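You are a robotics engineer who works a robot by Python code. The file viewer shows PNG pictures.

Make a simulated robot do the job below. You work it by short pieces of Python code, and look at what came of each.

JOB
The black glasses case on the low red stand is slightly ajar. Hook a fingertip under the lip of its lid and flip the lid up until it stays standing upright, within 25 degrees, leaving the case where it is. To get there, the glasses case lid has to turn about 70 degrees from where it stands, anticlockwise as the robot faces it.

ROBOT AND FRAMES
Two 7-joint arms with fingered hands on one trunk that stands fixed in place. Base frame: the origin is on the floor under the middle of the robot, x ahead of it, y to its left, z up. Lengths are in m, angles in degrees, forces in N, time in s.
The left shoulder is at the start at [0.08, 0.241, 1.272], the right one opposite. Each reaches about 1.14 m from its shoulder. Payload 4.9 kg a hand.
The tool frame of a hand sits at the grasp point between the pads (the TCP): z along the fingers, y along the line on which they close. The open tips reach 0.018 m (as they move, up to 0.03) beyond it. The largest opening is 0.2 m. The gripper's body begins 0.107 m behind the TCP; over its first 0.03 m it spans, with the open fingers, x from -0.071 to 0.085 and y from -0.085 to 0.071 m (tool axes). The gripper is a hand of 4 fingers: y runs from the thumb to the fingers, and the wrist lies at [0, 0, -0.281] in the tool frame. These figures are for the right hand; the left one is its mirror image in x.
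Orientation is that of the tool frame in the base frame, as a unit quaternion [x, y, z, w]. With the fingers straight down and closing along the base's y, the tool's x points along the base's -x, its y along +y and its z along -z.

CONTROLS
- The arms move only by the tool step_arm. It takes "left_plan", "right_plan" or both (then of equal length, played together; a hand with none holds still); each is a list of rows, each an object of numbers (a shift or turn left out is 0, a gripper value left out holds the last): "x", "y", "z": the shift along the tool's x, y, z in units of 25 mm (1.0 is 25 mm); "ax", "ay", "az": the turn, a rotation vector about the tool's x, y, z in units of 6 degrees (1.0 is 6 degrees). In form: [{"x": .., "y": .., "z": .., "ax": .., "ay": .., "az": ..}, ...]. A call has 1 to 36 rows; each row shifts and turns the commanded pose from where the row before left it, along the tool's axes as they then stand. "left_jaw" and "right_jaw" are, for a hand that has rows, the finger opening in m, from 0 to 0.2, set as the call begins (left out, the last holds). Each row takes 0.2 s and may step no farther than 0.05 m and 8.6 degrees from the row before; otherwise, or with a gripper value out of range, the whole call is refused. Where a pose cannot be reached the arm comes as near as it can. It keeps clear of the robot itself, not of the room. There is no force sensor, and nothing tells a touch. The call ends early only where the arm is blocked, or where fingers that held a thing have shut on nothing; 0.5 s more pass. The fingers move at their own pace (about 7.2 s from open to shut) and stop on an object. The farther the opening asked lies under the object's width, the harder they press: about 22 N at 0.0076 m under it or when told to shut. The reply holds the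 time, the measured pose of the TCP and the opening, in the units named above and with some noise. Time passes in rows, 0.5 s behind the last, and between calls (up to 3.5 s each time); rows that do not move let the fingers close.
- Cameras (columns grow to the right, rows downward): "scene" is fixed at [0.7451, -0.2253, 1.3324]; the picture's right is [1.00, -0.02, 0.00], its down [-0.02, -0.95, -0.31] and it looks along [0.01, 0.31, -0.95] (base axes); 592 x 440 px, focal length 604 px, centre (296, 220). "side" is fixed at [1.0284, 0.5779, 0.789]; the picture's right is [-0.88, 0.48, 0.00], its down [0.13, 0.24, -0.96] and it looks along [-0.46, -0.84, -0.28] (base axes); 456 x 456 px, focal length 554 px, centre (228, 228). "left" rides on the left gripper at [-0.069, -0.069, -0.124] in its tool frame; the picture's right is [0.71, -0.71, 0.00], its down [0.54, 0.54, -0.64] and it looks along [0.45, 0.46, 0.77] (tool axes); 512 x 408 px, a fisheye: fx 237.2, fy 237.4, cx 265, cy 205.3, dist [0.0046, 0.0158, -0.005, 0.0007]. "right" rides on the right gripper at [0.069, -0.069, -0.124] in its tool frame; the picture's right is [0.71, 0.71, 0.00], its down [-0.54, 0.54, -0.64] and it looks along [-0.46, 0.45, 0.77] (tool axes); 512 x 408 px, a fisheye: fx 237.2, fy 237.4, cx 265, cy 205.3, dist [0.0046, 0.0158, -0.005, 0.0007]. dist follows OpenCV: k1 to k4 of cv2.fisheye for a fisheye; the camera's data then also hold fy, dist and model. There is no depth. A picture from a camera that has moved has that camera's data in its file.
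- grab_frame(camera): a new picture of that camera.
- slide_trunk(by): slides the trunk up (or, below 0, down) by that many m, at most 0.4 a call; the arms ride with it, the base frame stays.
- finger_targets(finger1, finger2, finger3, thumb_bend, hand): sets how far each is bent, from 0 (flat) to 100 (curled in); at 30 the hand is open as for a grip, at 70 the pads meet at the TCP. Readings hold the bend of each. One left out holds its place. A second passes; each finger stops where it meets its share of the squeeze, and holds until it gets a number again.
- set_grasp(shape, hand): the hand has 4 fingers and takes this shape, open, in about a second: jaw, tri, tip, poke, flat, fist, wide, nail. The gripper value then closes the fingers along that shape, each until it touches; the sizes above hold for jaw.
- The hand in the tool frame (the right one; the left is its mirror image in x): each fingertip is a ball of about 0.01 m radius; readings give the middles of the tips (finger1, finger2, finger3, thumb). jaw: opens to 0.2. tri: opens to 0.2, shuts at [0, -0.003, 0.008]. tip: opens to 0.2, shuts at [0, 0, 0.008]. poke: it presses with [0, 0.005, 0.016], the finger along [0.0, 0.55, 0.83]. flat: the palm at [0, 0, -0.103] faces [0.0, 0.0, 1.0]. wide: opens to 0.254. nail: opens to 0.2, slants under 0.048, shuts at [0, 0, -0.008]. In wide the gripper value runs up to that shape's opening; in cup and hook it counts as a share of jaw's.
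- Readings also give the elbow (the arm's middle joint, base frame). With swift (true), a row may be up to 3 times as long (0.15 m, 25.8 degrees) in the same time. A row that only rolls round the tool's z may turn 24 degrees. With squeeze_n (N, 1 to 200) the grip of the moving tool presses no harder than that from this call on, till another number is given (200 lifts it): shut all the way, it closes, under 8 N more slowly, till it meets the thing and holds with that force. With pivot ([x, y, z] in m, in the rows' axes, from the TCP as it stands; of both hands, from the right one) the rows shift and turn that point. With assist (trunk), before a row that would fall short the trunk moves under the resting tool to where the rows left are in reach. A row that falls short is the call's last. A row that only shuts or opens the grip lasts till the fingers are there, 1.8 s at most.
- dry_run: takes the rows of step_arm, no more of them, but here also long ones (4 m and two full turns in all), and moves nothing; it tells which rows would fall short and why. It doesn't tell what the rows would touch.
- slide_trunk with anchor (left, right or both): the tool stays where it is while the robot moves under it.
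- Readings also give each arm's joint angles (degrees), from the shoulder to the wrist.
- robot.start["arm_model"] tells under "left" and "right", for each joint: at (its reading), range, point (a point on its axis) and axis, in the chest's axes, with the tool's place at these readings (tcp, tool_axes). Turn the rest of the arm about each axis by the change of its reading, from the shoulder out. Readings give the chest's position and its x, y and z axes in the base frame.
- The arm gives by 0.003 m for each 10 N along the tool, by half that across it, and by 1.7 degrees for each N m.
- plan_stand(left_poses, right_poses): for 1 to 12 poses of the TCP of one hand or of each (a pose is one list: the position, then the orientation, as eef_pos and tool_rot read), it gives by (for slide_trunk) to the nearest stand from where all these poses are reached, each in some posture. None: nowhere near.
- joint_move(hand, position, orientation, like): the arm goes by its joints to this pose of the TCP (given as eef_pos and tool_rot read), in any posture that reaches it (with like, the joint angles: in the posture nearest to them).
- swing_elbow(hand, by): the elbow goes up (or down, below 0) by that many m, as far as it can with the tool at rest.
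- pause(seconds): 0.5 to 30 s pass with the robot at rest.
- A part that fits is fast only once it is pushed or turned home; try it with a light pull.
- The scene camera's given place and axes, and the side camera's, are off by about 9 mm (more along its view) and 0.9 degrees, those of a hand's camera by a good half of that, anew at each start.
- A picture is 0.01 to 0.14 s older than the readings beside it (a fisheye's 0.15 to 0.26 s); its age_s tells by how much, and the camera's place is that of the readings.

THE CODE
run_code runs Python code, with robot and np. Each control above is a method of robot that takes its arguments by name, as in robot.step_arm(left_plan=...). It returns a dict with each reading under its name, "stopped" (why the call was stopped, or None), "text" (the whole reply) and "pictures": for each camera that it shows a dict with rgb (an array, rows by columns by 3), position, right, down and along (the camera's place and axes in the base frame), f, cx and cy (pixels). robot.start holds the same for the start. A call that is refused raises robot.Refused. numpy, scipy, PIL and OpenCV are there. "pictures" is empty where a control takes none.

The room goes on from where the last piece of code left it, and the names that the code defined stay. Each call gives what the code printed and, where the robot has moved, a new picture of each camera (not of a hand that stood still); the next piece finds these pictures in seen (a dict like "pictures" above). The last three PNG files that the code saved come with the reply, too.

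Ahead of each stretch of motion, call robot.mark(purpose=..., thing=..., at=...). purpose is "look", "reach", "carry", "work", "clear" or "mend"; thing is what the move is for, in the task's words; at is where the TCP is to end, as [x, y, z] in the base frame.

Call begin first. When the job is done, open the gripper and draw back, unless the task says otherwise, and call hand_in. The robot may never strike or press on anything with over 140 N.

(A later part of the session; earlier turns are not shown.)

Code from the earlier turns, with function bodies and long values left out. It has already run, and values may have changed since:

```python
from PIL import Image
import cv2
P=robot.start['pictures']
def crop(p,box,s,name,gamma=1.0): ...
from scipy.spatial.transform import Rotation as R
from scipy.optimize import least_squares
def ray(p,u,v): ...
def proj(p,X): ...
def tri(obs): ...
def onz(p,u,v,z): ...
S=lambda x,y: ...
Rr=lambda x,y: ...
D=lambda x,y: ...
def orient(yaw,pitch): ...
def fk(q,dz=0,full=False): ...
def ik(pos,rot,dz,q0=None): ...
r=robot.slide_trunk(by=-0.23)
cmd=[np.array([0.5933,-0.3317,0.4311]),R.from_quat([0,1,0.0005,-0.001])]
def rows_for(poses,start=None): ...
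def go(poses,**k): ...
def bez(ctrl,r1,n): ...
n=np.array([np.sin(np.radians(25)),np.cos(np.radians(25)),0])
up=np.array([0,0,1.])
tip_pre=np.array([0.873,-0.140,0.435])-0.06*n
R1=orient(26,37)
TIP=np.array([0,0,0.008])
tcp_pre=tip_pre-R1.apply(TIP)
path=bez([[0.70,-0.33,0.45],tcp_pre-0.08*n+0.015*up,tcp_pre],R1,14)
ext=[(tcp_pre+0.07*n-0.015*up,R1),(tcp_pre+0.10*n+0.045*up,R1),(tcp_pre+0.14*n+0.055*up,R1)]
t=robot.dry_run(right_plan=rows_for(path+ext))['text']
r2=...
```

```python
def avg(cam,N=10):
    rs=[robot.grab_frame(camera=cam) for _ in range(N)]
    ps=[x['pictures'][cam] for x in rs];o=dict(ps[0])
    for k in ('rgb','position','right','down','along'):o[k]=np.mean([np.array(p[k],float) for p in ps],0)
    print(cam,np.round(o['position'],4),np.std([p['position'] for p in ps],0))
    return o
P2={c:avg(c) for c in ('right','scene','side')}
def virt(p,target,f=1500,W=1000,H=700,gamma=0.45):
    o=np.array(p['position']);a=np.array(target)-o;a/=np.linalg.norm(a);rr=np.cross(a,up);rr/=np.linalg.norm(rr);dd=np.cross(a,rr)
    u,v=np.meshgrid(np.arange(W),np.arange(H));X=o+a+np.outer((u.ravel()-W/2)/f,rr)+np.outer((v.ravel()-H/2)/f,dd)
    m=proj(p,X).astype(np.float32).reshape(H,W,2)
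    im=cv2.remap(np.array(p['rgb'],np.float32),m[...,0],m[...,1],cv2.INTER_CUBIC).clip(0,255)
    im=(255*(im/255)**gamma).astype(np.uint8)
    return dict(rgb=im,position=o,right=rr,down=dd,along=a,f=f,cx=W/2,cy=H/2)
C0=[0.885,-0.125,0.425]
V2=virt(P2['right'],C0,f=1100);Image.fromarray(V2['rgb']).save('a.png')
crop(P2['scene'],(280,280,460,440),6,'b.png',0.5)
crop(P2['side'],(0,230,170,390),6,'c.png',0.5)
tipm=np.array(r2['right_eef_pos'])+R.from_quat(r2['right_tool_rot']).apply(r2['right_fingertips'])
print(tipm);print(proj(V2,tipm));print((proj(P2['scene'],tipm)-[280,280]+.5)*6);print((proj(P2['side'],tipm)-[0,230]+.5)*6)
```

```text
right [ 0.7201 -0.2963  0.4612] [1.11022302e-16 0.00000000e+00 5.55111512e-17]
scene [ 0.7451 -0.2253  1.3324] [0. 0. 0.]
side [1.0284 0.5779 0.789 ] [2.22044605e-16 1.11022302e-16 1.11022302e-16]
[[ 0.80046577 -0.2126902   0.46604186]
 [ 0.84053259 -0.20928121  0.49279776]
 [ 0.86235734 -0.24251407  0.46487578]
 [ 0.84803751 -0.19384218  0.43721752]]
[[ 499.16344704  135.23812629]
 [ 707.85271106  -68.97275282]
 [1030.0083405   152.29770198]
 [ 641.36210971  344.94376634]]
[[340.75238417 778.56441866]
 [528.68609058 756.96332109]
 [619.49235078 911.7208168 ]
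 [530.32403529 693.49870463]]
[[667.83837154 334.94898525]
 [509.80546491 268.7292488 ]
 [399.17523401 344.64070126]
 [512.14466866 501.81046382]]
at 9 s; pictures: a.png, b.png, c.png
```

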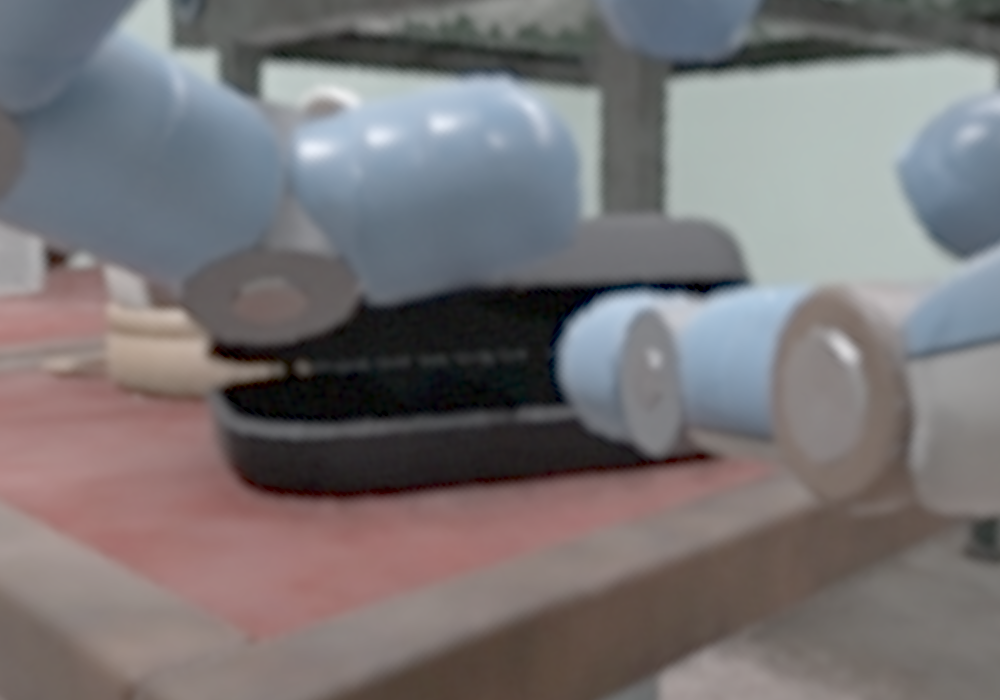

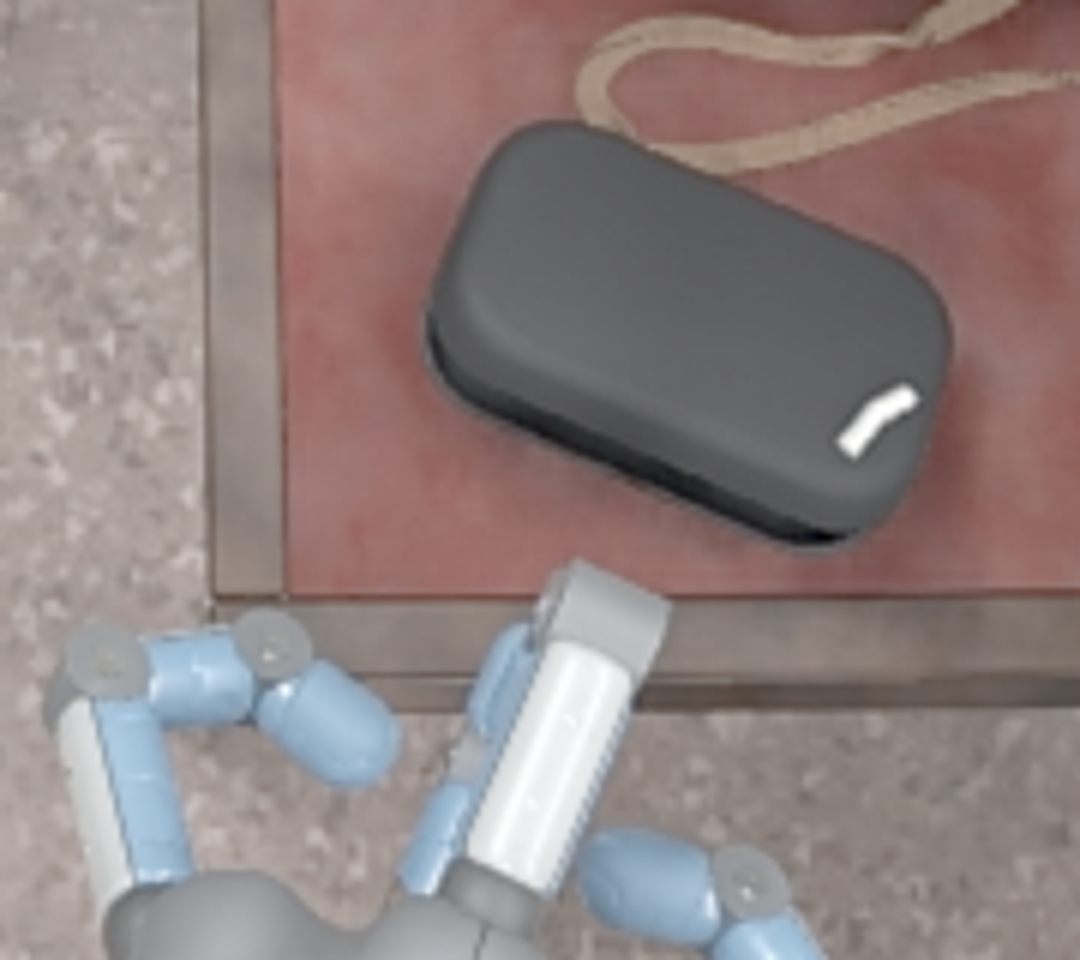

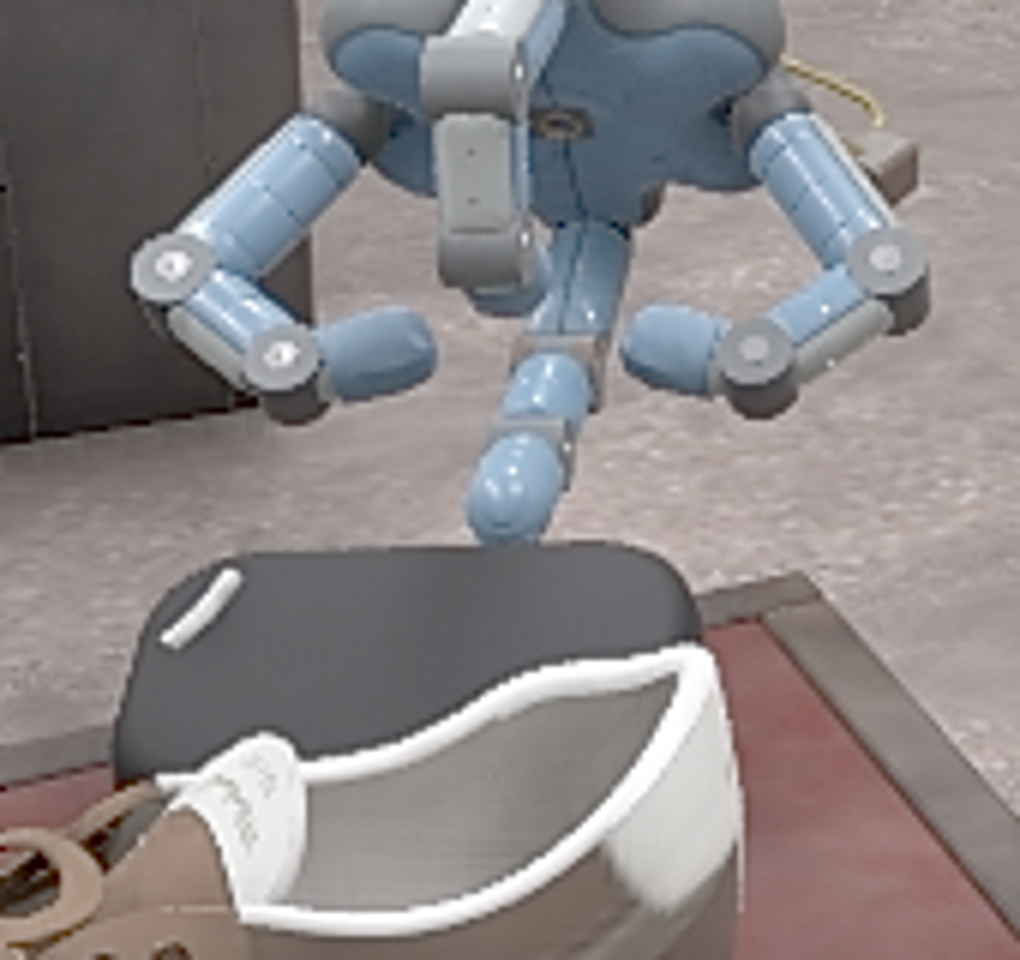

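```python
def v2raw(V,p,u,v):
    o,d=ray(V,u,v);return tuple(proj(p,o+d)[0])
def corr(p,c):
    B=np.c_[p['right'],p['down'],p['along']];B2=B@R.from_rotvec(np.radians(c[3:])).as_matrix()
    o=dict(p);o.update(position=np.array(p['position'])+B@c[:3]/1000,right=B2[:,0],down=B2[:,1],along=B2[:,2]);return o
H2=lambda u,v:('right',P2['right'],v2raw(V2,P2['right'],u,v))
S2=lambda u,v:('scene',P2['scene'],(280+u/6-.5,280+v/6-.5))
D2=lambda u,v:('side',P2['side'],(u/6-.5,230+v/6-.5))
H0=lambda u,v:('right',P['right'],(190+u/7-.5,190+v/7-.5))
S4=lambda u,v:('scene',P2['scene'],(300+u/4-.5,180+v/4-.5))
D4=lambda u,v:('side',P2['side'],(u/4-.5,290+v/4-.5))
def tips(res,h):return np.array(res[h+'_eef_pos'])+R.from_quat(res[h+'_tool_rot']).apply(res[h+'_fingertips'])
known=[(tipm[3],H2(623,359),0.8),(tipm[0],H2(486,170),2),(tipm[2],H2(995,175),3),(tipm[0],S2(356,742),.7),(tipm[2],S2(625,874),.7),
(tipm[0],D2(662,345),.7),(tipm[2],D2(395,348),.7),(tipm[3],D2(510,503),.5),(tips(r,'right')[3],('side',P2['side'],(130+468/7-.5,150+817/7-.5)),.7),
(tips(r,'left')[3],('scene',P2['scene'],(179,230)),1.5),(tips(r,'left')[0],('scene',P2['scene'],(254,164)),1.5),(tips(r,'left')[0],('side',P2['side'],(320,387)),1.5),
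(tips(robot.start,'left')[3],('scene',P2['scene'],(145,174)),1.5),(tips(robot.start,'left')[0],('scene',P2['scene'],(243,90)),1.5),(tips(robot.start,'left')[0],('side',P2['side'],(330,183)),1.5),(tips(robot.start,'right')[1],('scene',P2['scene'],(160,409)),1.5)]
ties=[[H2(252,642),S2(287,596),D2(760,617),H0(443,160)],[S2(217,680),D2(798,572)],[S2(848,450),D2(233,575)],[S2(914,392),D2(168,641)],[S2(878,418),D2(203,612),H0(247,520)],[S4(97,128),D4(808,541)]]
X0=[tri([(o[1],*o[2]) for o in t])[0] for t in ties]
rimobs=[H2(225,415),H2(250,432),H2(320,437),H2(420,429),H2(540,420),S2(423,340),S2(440,385),S2(500,425),S2(600,471),S2(750,541),S2(810,551),S2(850,541),H0(280,365),H0(420,322)]
lipobs=[H2(500,287),H2(600,285),H2(700,283),H2(745,282),S2(445,350),S2(500,394),S2(600,442),S2(750,513),S2(810,532),H0(280,441),H0(440,393),H0(205,475),S2(465,205)]
hingeobs=[H2(320,367),H2(420,360),H2(520,354)]
def outline(L,W,rc,N=40):
    pts=[]
    for cx,cy,a0 in ((L/2-rc,W-rc,0),(-L/2+rc,W-rc,90),(-L/2+rc,rc,180),(L/2-rc,rc,270)):
        a=np.radians(np.linspace(a0,a0+90,N));pts.append(np.c_[cx+rc*np.cos(a),cy+rc*np.sin(a)])
    pts=np.vstack(pts);return np.vstack([pts,pts[:1]])
def case(m,th,h=0,ins=0):
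    hx,hy,hz,yaw,L,W,rc=m[:7];a=np.radians(yaw);nn=np.array([np.sin(a),np.cos(a),0]);e=np.array([np.cos(a),-np.sin(a),0]);t=np.radians(th)
    o=outline(L-2*ins,W-2*ins,rc-ins);return np.array([hx,hy,hz])+np.outer(o[:,0],e)+np.outer(o[:,1]+ins,-nn*np.cos(t)+up*np.sin(t))+h*(nn*np.sin(t)+up*np.cos(t))
def dpoly(pl,q):
    a,b=pl[:-1],pl[1:];d=b-a;t=(((q-a)*d).sum(1)/((d*d).sum(1)+1e-12)).clip(0,1);return np.linalg.norm(a+t[:,None]*d-q,axis=1).min()
m0=np.array([0.908,-0.075,0.418,25,0.125,0.078,0.022,20])
def res_f(x):
    C=dict(scene=x[0:6],side=x[6:12],right=x[12:18]);m=x[18:26];X=x[26:].reshape(-1,3);o=[]
    for k,s in (('scene',1),('side',1),('right',.6)):o+=list(C[k]/(s*np.array([5,5,8,.55,.55,.55])))
    for Xk,(c,p,uv),s in known:o+=list((proj(corr(p,C[c]),Xk)[0]-uv)/s)
    for Xi,t in zip(X,ties):
        for c,p,uv in t:o+=list((proj(corr(p,C[c]),Xi)[0]-uv)/.6)
    for obs,th in ((rimobs,0),(lipobs,m[7]),(hingeobs,0)):
        pl=case(m,th)
        for c,p,uv in obs:o.append(dpoly(proj(corr(p,C[c]),pl),np.array(uv))/.6)
    for c,p,uv in (S2(650,145),S2(850,235)):o.append(dpoly(proj(corr(p,C[c]),case(m,m[7],0.007,0.001)),np.array(uv))/1)
    for c,p,uv in (S2(940,400),):o.append(dpoly(proj(corr(p,C[c]),case(m,m[7],0.003,0.0)),np.array(uv))/1)
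    return np.array(o)
x0=np.r_[np.zeros(18),m0,np.ravel(X0)]
sol=least_squares(res_f,x0,x_scale=np.r_[[5,5,5,.5,.5,.5]*3,.005,.005,.005,1,.005,.005,.005,1,[.005]*18],loss='soft_l1')
x=sol.x;np.set_printoptions(suppress=True,precision=4,linewidth=160)
CC=dict(scene=x[0:6],side=x[6:12],right=x[12:18]);m=x[18:26];print(CC,m,x[26:].reshape(-1,3),np.round(sol.fun,1),sep='\n')
def overlay(cam,p,name,f,ths,extra=None,target=C0):
    V=virt(corr(p,CC[cam]),target,f=f);im=V['rgb'].copy()
    for th,col in zip(ths,((0,255,0),(255,255,0),(255,0,255),(0,255,255))):cv2.polylines(im,[np.round(proj(V,case(m,th))).astype(np.int32)],False,col,1)
    if extra is not None:
        for X in np.atleast_2d(extra):cv2.circle(im,tuple(np.round(proj(V,X)[0]).astype(int).tolist()),int(f*.01/np.linalg.norm(X-V['position'])),(255,0,0),1)
    Image.fromarray(im).save(name);return V
overlay('right',P2['right'],'a.png',1100,(0,m[7]),tipm);overlay('scene',P2['scene'],'b.png',3500,(0,m[7]),tipm);overlay('right',P['right'],'c.png',2500,(0,m[7]));
```

```text
{'scene': array([-4.3737,  0.8289, -8.3875, -0.3768, -0.0647, -0.5059]), 'side': array([-1.0919, -1.7922, -4.581 , -0.0125,  0.2108, -0.0009]), 'right': array([-0.9324,  3.1335, -9.0624, -0.1237, -0.0157,  0.0033])}
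[ 0.9059 -0.0792  0.4168 24.2394  0.1225  0.0797  0.0235 19.5315]
[[ 0.7901 -0.1762  0.4015]
 [ 0.7722 -0.197   0.3999]
 [ 0.9221 -0.1473  0.4556]
 [ 0.9397 -0.1331  0.4498]
 [ 0.9305 -0.1393  0.4519]
 [ 0.7916  0.0888  0.401 ]]
[-0.9  0.2 -1.  -0.7 -0.1 -0.9 -0.2 -0.4 -0.6 -0.   0.4 -0.  -0.3  1.  -1.9 -0.4 -0.   0.  -0.1  0.9 -0.   0.4  0.3 -0.5 -1.2 -0.5  0.1 -0.1  0.2 -1.3  0.1
  0.3 -0.6  1.   0.8  0.7  0.8  0.2 -0.7 -0.3 -0.5 -0.1 -0.2 -0.5 -1.7 -0.4 -0.2  0.3  0.2  1.8 -0.4 -0.1  0.2 -0.7  0.  -1.3  0.4 -0.1  0.3  0.1  0.3 -0.
 -0.  -0.  -0.  -0.  -0.6 -0.1 -0.6 -0.1 -0.1 -0.2 -0.1 -0.1 -0.3 -0.2  0.8  0.3  0.5 -0.   1.3  0.7  0.6  0.1  0.4  0.1  0.7  1.8  1.3  0.3  1.5  0.5  0.3
  2.1  0.5  0.   0.5  1.2  0.8  0.3  0.7  2.   0.7  1.8  0.7  0.3  1.1  0.1  0.6  0.8  0.1  0.8  1.3]
at 9 s; pictures: a.png, b.png, c.png
```

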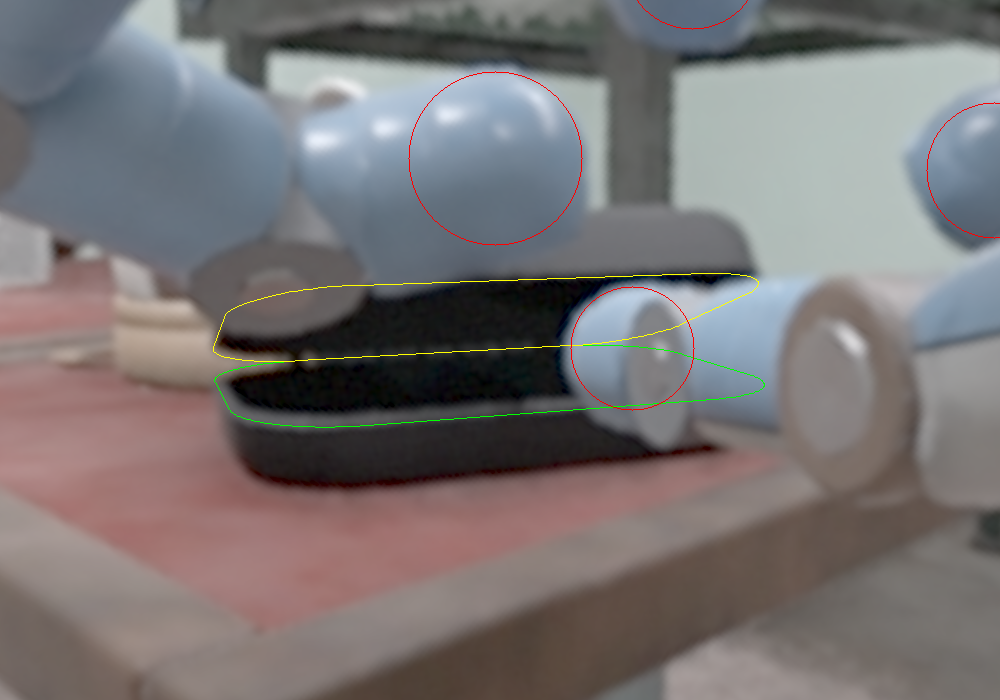

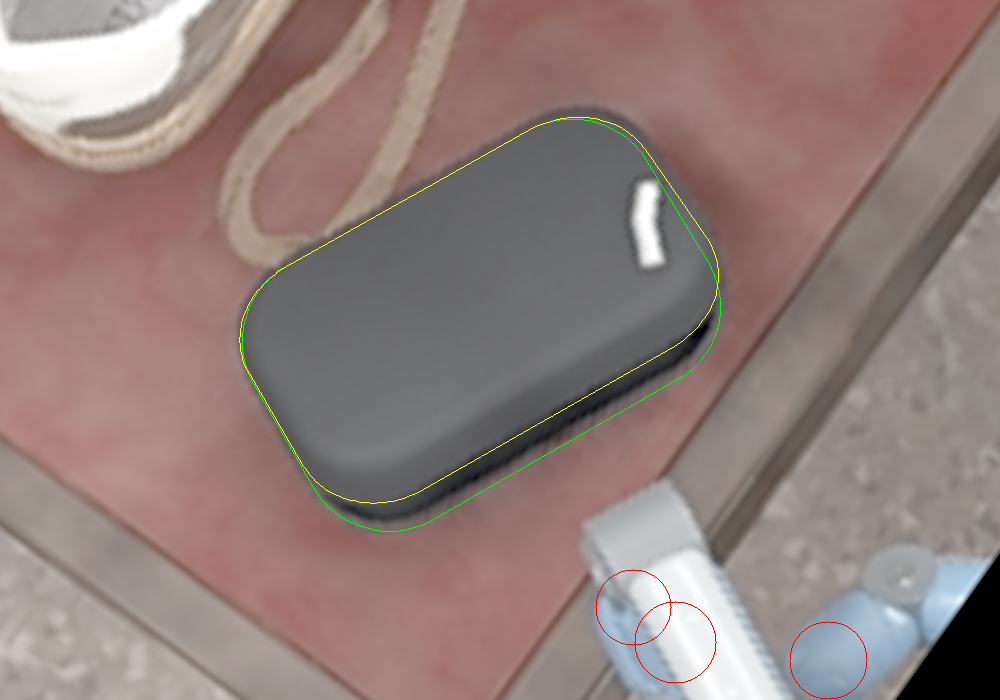

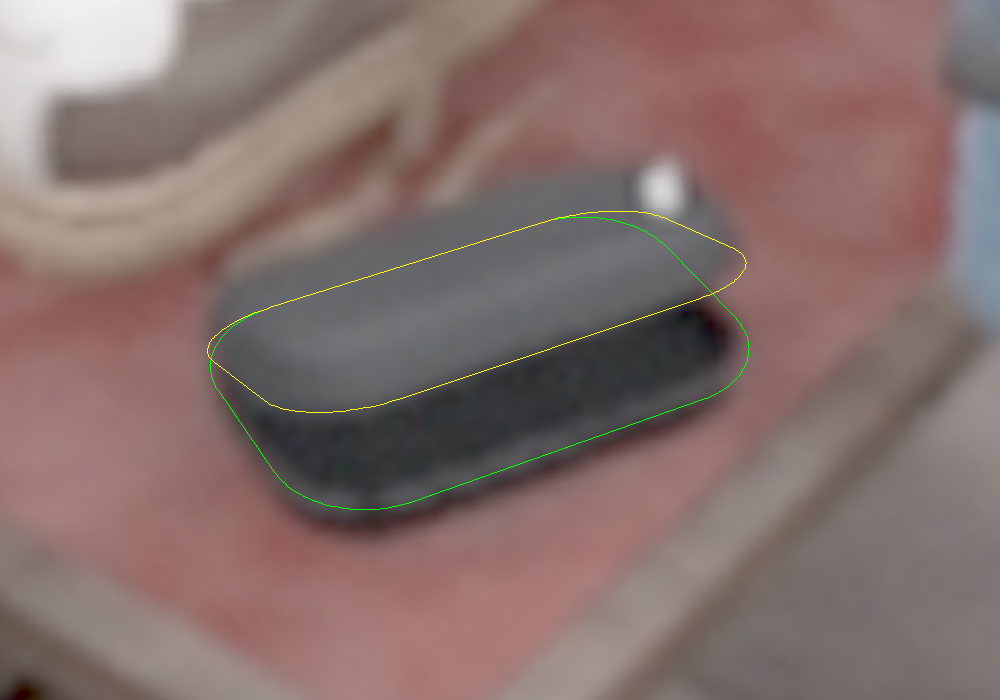

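```python
Hh=m[:3].copy();a=np.radians(m[3]);n=np.array([np.sin(a),np.cos(a),0]);e=np.array([np.cos(a),-np.sin(a),0])
off=cmd[0]-tipm[3]   # commanded TCP minus tip in the fitted frame
print('now',(tipm[3]-Hh)@np.c_[e,n,up])
tip_in=Hh-0.0735*n;tip_in[2]=0.4308
tgt=tip_in+off
robot.mark(purpose="reach",thing="lip of the glasses case lid",at=tgt.tolist())
r3=go(bez([tgt-0.035*n,tgt-0.018*n,tgt],R1,7))
P3={c:avg(c,6) for c in ('right','scene','side')}
t3=tips(r3,'right');print((t3[3]-Hh)@np.c_[e,n,up])
overlay('right',P3['right'],'a.png',1100,(0,m[7]),t3);overlay('scene',P3['scene'],'b.png',3500,(0,m[7]),t3);
```

```text
now [-0.0057 -0.1283  0.0205]
stopped None cmd [ 0.8725 -0.1525  0.4334] meas [0.8719, -0.1534, 0.435] rot err [-0.08 -0.01 -0.11]
[0.1, 36.9, 21.2, 46.3, 41.2, -76.1, -90.7] [[0.0343, 0.0002, -0.0395], [-0.0002, 0.034, -0.0391], [-0.0344, -0.0005, -0.0384], [-0.0001, 0.0, 0.0081]] poke
right [ 0.7469 -0.249   0.4539] [0. 0. 0.]
scene [ 0.7451 -0.2253  1.3324] [0. 0. 0.]
side [1.0284 0.5779 0.789 ] [0. 0. 0.]
[-0.0002 -0.0751  0.0134]
at 11 s; pictures: scene, right, side, a.png, b.png
```

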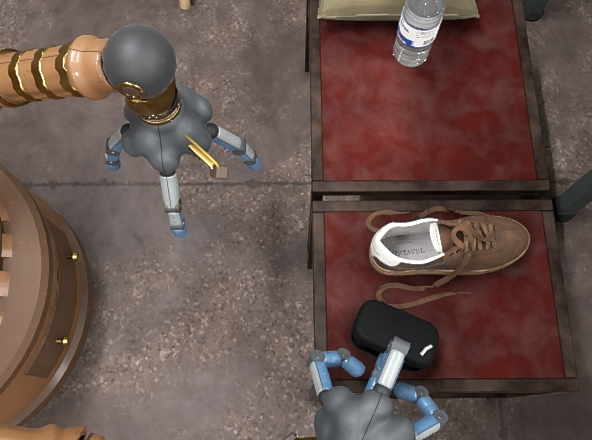

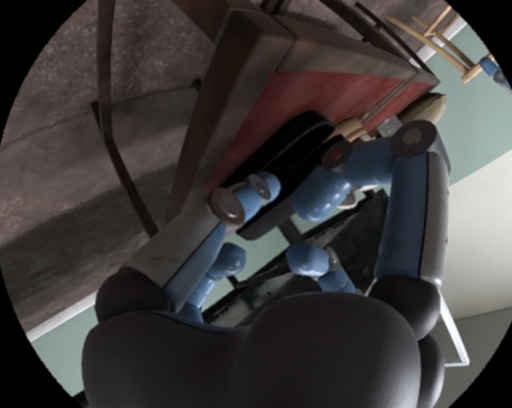

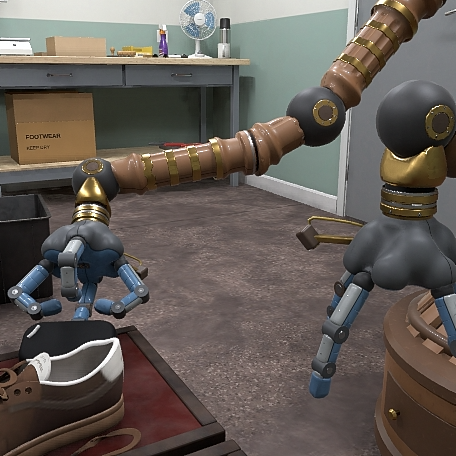

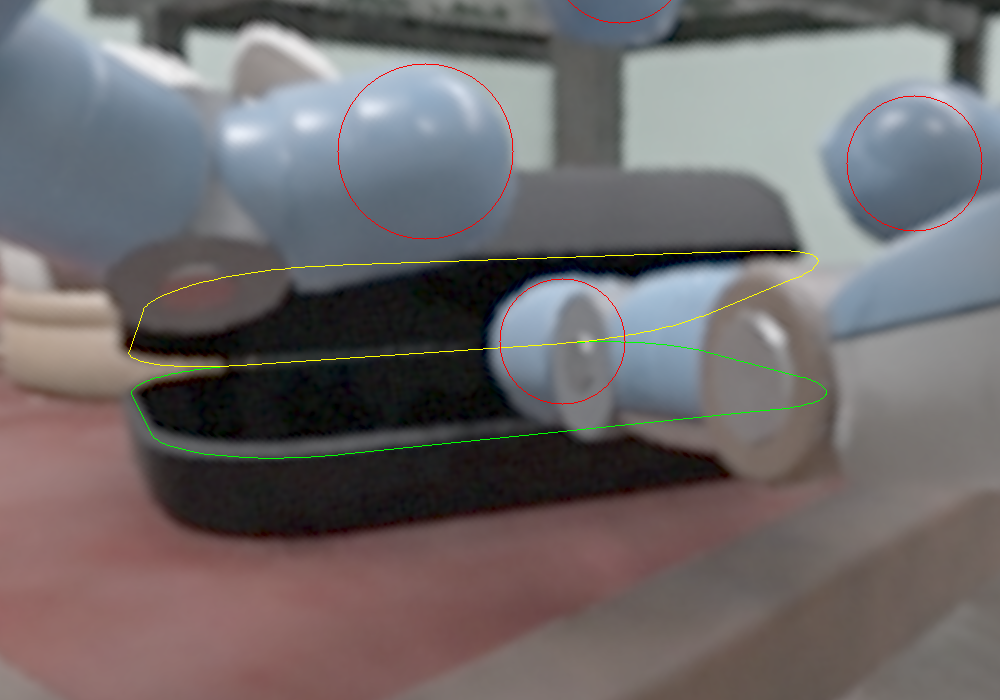

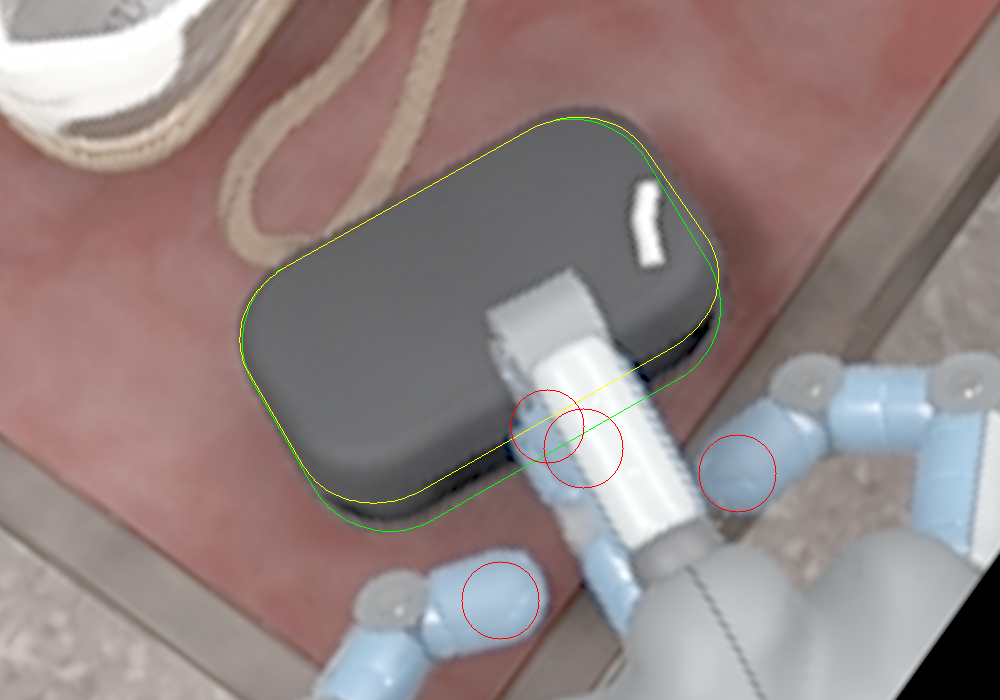

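```python
def arc(th,rho):
    t=np.radians(th);return Hh+rho*(-n*np.cos(t)+up*np.sin(t))-0.01*(n*np.sin(t)+up*np.cos(t))
ths=[19.5,22,25,29,33,37,41,45,49,53,57,60]
path=[(arc(t,np.interp(t,[19.5,22,60],[0.072,0.071,0.068]))+off,R1) for t in ths]
robot.mark(purpose="work",thing="glasses case lid",at=path[-1][0].tolist())
r4=go(path)
P4={c:avg(c,6) for c in ('right','scene','side')}
t4=tips(r4,'right');print((t4[3]-Hh)@np.c_[e,n,up],(arc(60,.068)-Hh)@np.c_[e,n,up])
overlay('right',P4['right'],'a.png',1000,(0,60),t4,target=[.89,-.11,.45]);overlay('scene',P4['scene'],'b.png',3500,(0,60),t4);overlay('side',P4['side'],'c.png',2800,(0,60),t4,target=[.89,-.11,.46]);
```

```text
stopped None cmd [ 0.8852 -0.1244  0.4732] meas [0.8847, -0.123, 0.4762] rot err [-0.08 -0.01 -0.11]
[-2.8, 37.2, 20.3, 51.6, 40.6, -77.6, -84.6] [[0.0343, 0.0002, -0.0395], [-0.0002, 0.034, -0.0391], [-0.0344, -0.0005, -0.0384], [-0.0001, 0.0, 0.0081]] poke
right [ 0.7612 -0.2202  0.4952] [0. 0. 0.]
scene [ 0.7451 -0.2253  1.3324] [0. 0. 0.]
side [1.0284 0.5779 0.789 ] [0. 0. 0.]
[-0.001  -0.0422  0.0546] [ 0.     -0.0427  0.0539]
at 14 s; pictures: scene, right, side, a.png, b.png, c.png
```

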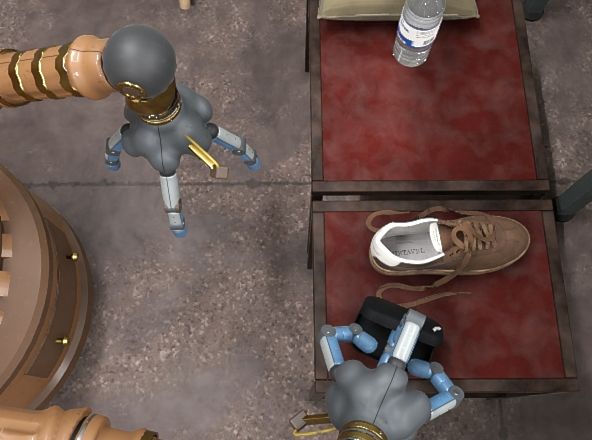

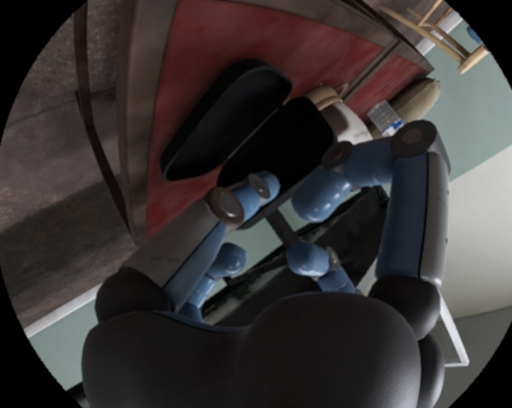

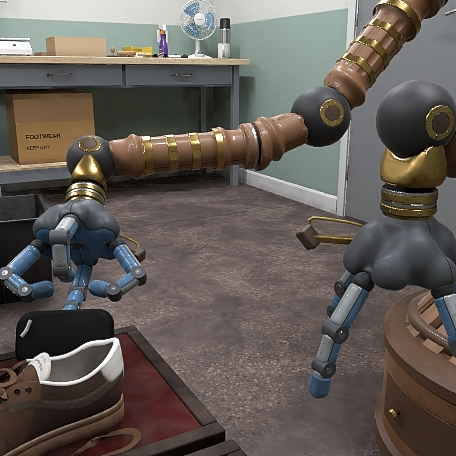

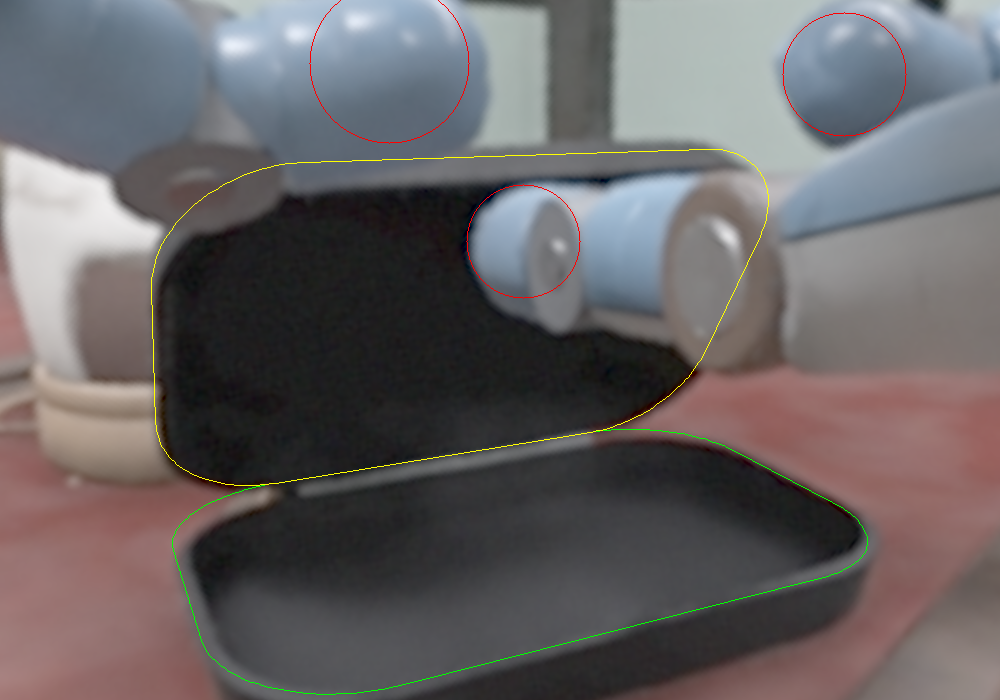

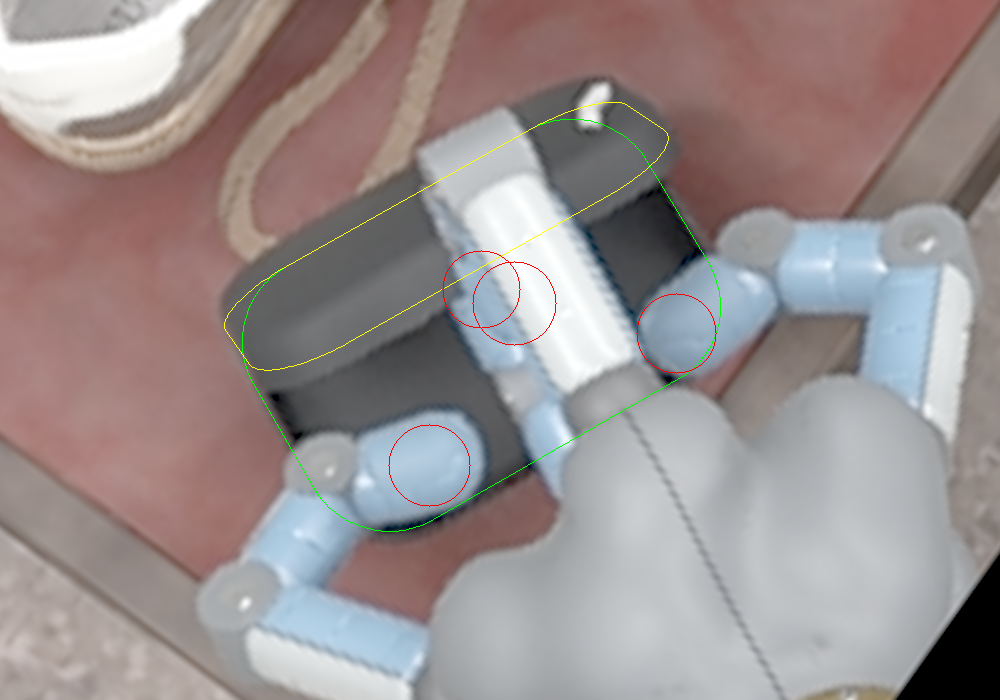

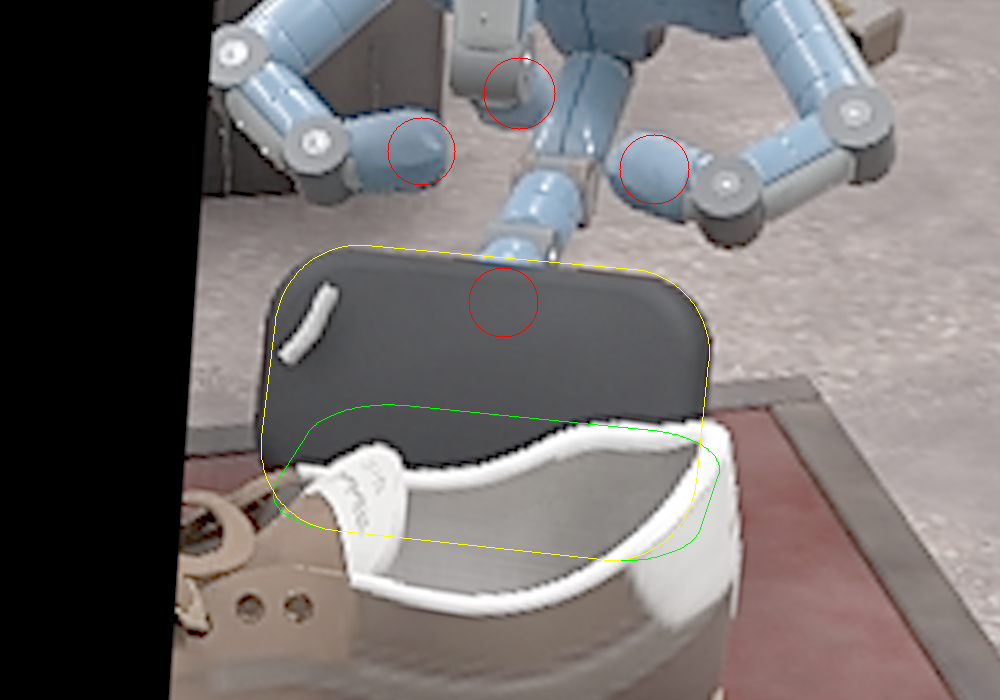

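```python
nz=[(-0.038,0.0567),(-0.033,0.059),(-0.028,0.0607),(-0.023,0.0617),(-0.018,0.062),(-0.013,0.062),(-0.008,0.0615),(-0.004,0.061),(-0.001,0.0605)]
path=[(Hh+a*n+b*up+off,R1) for a,b in nz]
robot.mark(purpose="work",thing="glasses case lid",at=path[-1][0].tolist())
r5=go(path)
P5={c:avg(c,6) for c in ('right','scene','side')}
t5=tips(r5,'right');print((t5[3]-Hh)@np.c_[e,n,up])
overlay('right',P5['right'],'a.png',900,(0,90),t5,target=[.89,-.10,.44]);overlay('scene',P5['scene'],'b.png',3500,(0,90),t5,target=[.9,-.09,.45]);overlay('side',P5['side'],'c.png',2800,(0,90),t5,target=[.89,-.11,.46]);
```

```text
stopped None cmd [ 0.9023 -0.0864  0.4799] meas [0.9008, -0.0843, 0.4815] rot err [-0.08 -0.01 -0.11]
[-5.0, 39.5, 19.6, 48.3, 40.3, -74.2, -83.2] [[0.0343, 0.0002, -0.0395], [-0.0002, 0.034, -0.0391], [-0.0344, -0.0005, -0.0384], [-0.0001, 0.0, 0.0081]] poke
right [ 0.7778 -0.1811  0.5001] [0. 0. 0.]
scene [ 0.7451 -0.2253  1.3324] [0. 0. 0.]
side [1.0284 0.5779 0.789 ] [0. 0. 0.]
[-0.0022 -0.0003  0.0599]
at 16 s; pictures: scene, right, side, a.png, b.png, c.png
```

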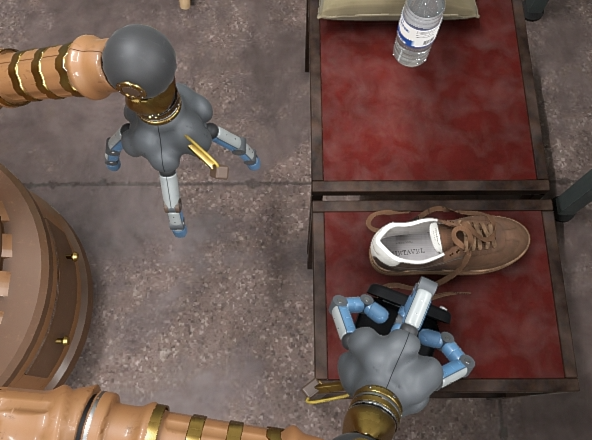

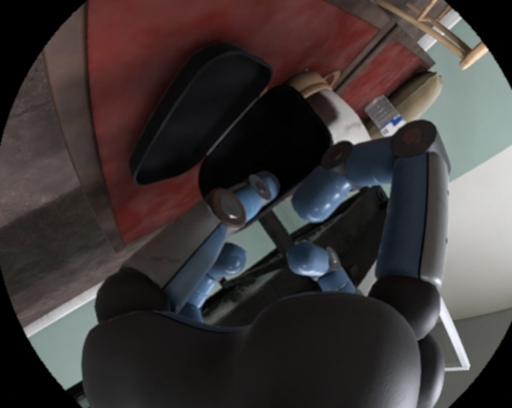

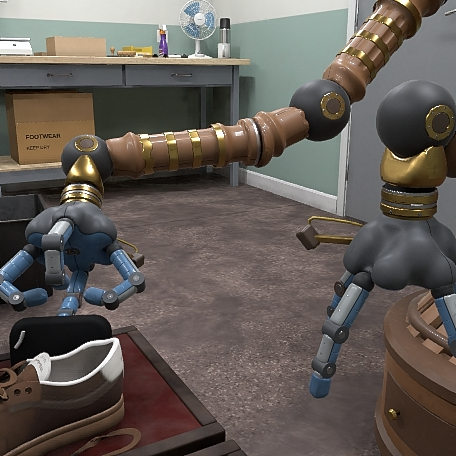

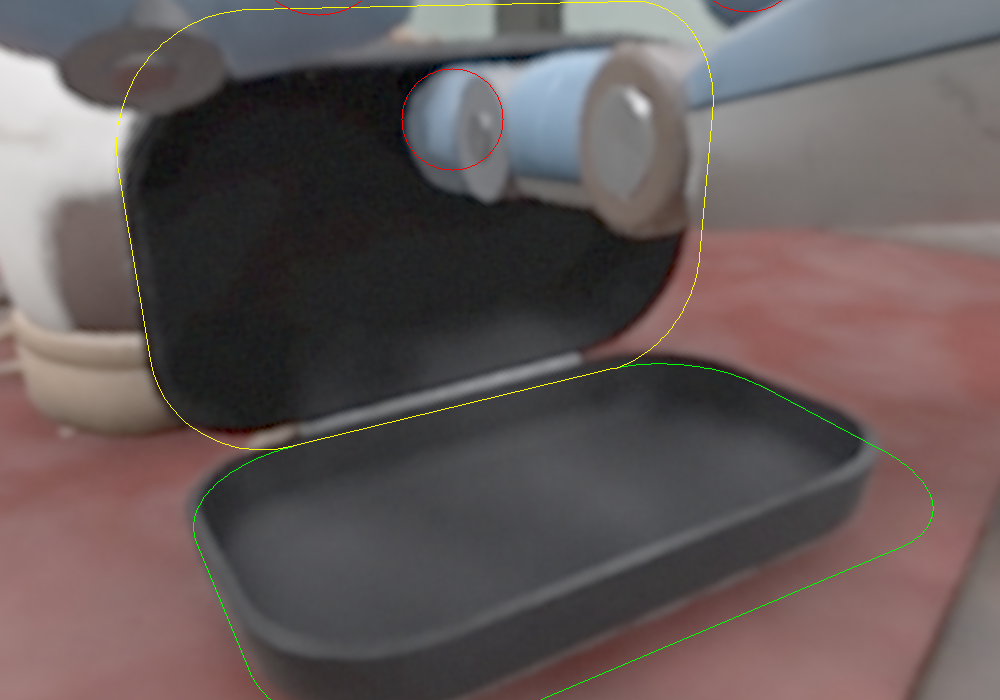

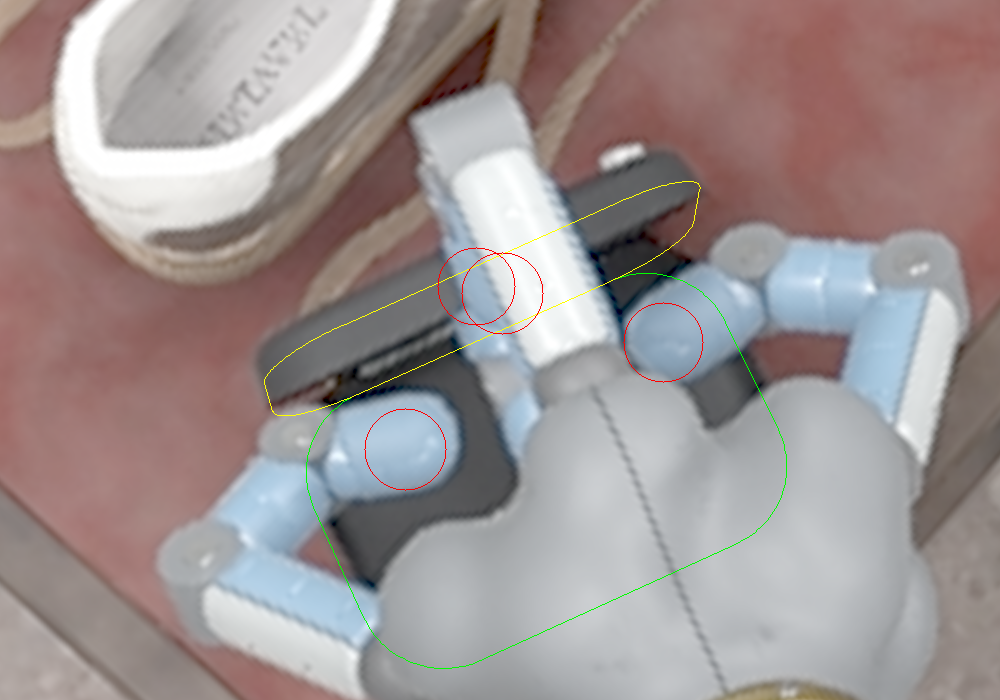

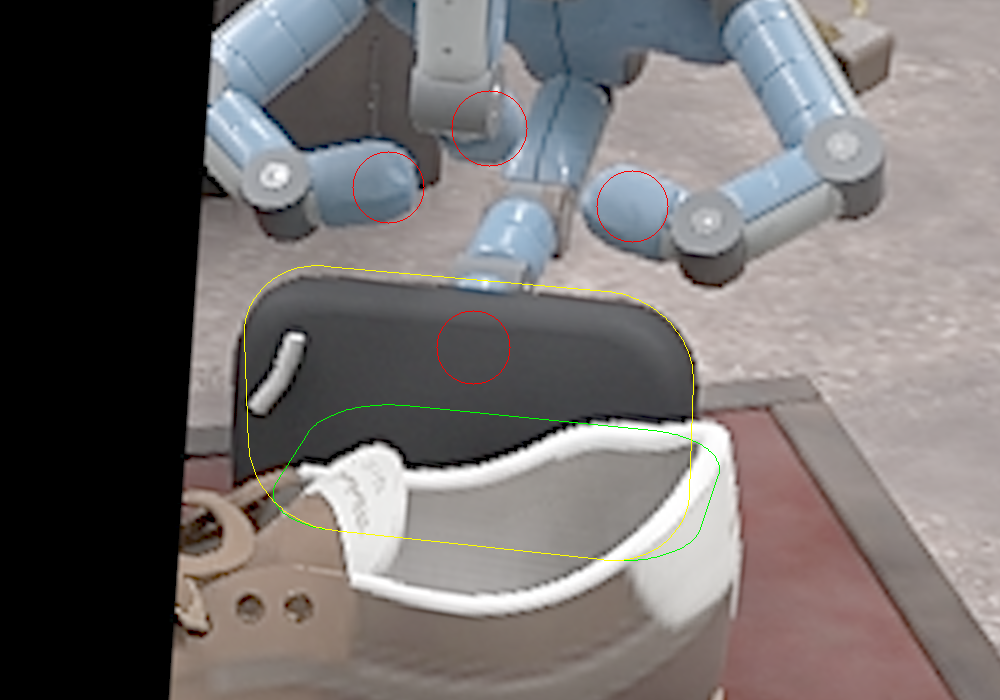

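```python
Vr=virt(corr(P5['right'],CC['right']),[.89,-.10,.44],f=900);Vs=virt(corr(P5['scene'],CC['scene']),[.9,-.09,.45],f=3500);Vd=virt(corr(P5['side'],CC['side']),[.89,-.11,.46],f=2800)
def fitpose(rim,lid,hin,x0=(0,0.005,0,0,5,80)):
    def mm(x):
        k=m.copy();k[:3]=Hh+x[0]*e+x[1]*n+x[2]*up;k[3]+=x[3];return k
    def f(x):
        k=mm(x);o=[]
        for obs,th in ((rim+hin,x[4]),(lid,x[5])):
            pl=case(k,th)
            for V,u,v in obs:o.append(dpoly(proj(V,pl),np.array([u,v])))
        return o
    s=least_squares(f,x0,x_scale=[.002,.002,.002,1,1,1]);print(s.x,np.round(s.fun,1));return s.x,mm(s.x)
rim=[(Vr,192,495),(Vr,245,610),(Vr,290,648),(Vr,350,660),(Vr,450,638),(Vr,600,580),(Vr,800,503),(Vr,865,470),(Vr,877,440),(Vr,820,400),(Vr,740,365)]
hin=[(Vr,310,430),(Vr,570,361)]
lid=[(Vr,300,62),(Vr,550,45),(Vr,125,200),(Vr,145,350),(Vr,180,418),(Vr,660,305),(Vr,686,240),(Vs,350,362),(Vs,430,325),(Vs,620,240),(Vd,400,280),(Vd,580,297)]
x5,m5=fitpose(rim,lid,hin)
B=np.c_[e,n,up]
print('logo0',(x[26:].reshape(-1,3)[2:5]-Hh)@B)
print('logo5',tri([(Vs,635,152),(Vd,296,338)]),(tri([(Vs,635,152),(Vd,296,338)])[0]-Hh)@B,(tri([(Vs,607,162),(Vd,258,410)])[0]-Hh)@B)
Vr2=virt(corr(P5['right'],CC['right']),[.88,-.11,.43],f=750,H=900,gamma=.4);im=Vr2['rgb'].copy()
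for th in x5[4:]:cv2.polylines(im,[np.round(proj(Vr2,case(m5,th))).astype(np.int32)],False,(0,255,0),1)
Image.fromarray(im).save('a.png')
Image.fromarray(virt(corr(P4['right'],CC['right']),[.88,-.11,.43],f=850,H=900,gamma=.4)['rgb']).save('b.png')
```

```text
[ 0.0002  0.0121 -0.0038 -1.6647  5.5752 75.3691] [ 3.2  3.1  3.9  6.   1.3  0.6  1.3  2.9  1.8  5.7 10.4  1.   4.4  8.1  3.1  5.8  3.7  3.7  1.5  1.7  4.6  3.3  2.5  2.6  0.1]
logo0 [[ 0.0427 -0.0554  0.0388]
 [ 0.053  -0.0352  0.033 ]
 [ 0.0472 -0.0447  0.0351]]
logo5 (array([ 0.953 , -0.0862,  0.4811]), [[-10.1, 7.9], [-12.2, -2.4]]) [0.0458 0.013  0.0643] [0.0478 0.0202 0.045 ]
at 16 s; pictures: a.png, b.png
```

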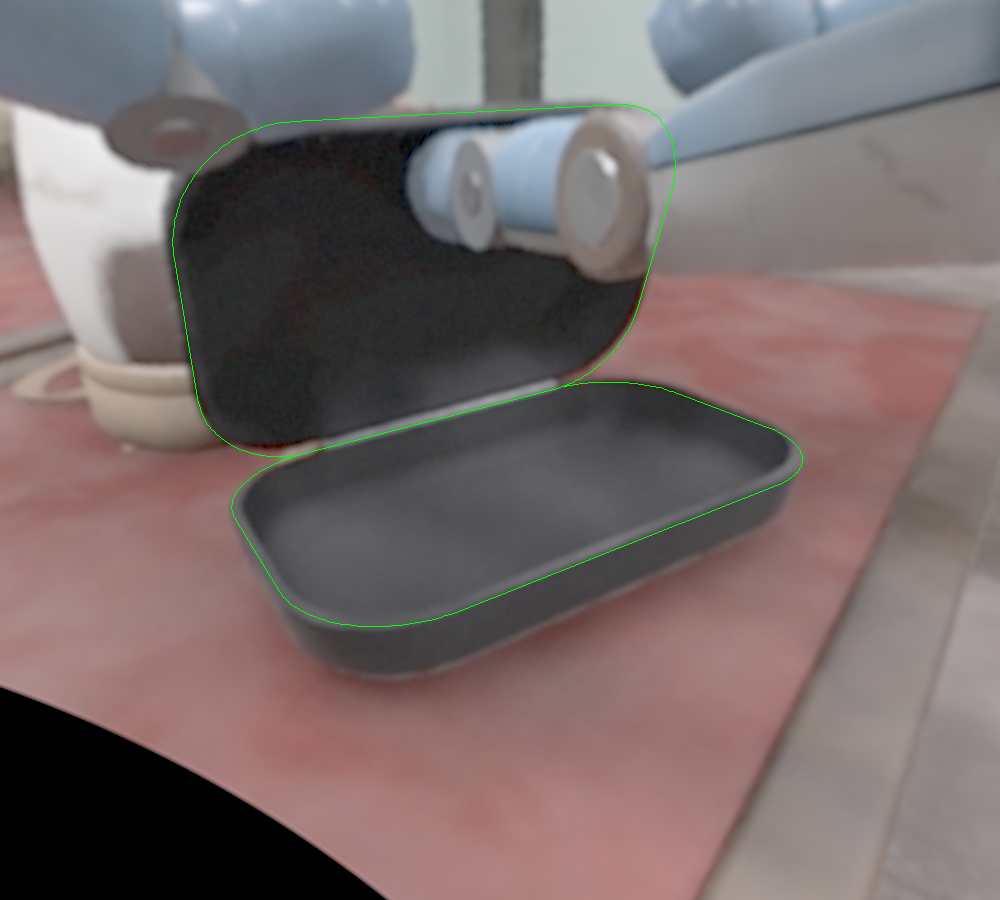

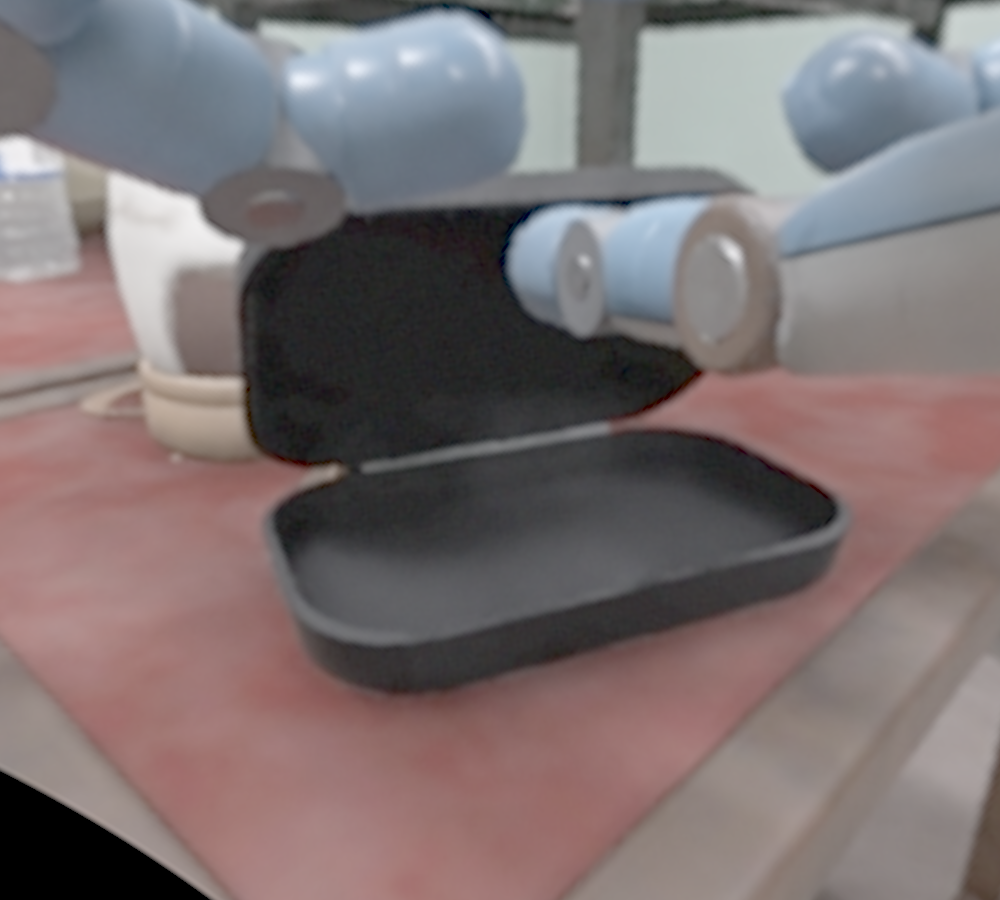

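```python
P5={c:avg(c,16) for c in ('right','scene','side')}
crop(P5['scene'],(345,265,465,375),9,'a.png',0.45)
W4=virt(P4['right'],[.87,-.11,.42],f=600,W=1200,H=900,gamma=.45);Image.fromarray(W4['rgb']).save('b.png')
W5=virt(P5['right'],[.88,-.10,.42],f=550,W=1200,H=900,gamma=.45);Image.fromarray(W5['rgb']).save('c.png')
```

```text
right [ 0.7778 -0.1811  0.5001] [0. 0. 0.]
scene [ 0.7451 -0.2253  1.3324] [0. 0. 0.]
side [1.0284 0.5779 0.789 ] [0. 0. 0.]
at 16 s; pictures: a.png, b.png, c.png
```

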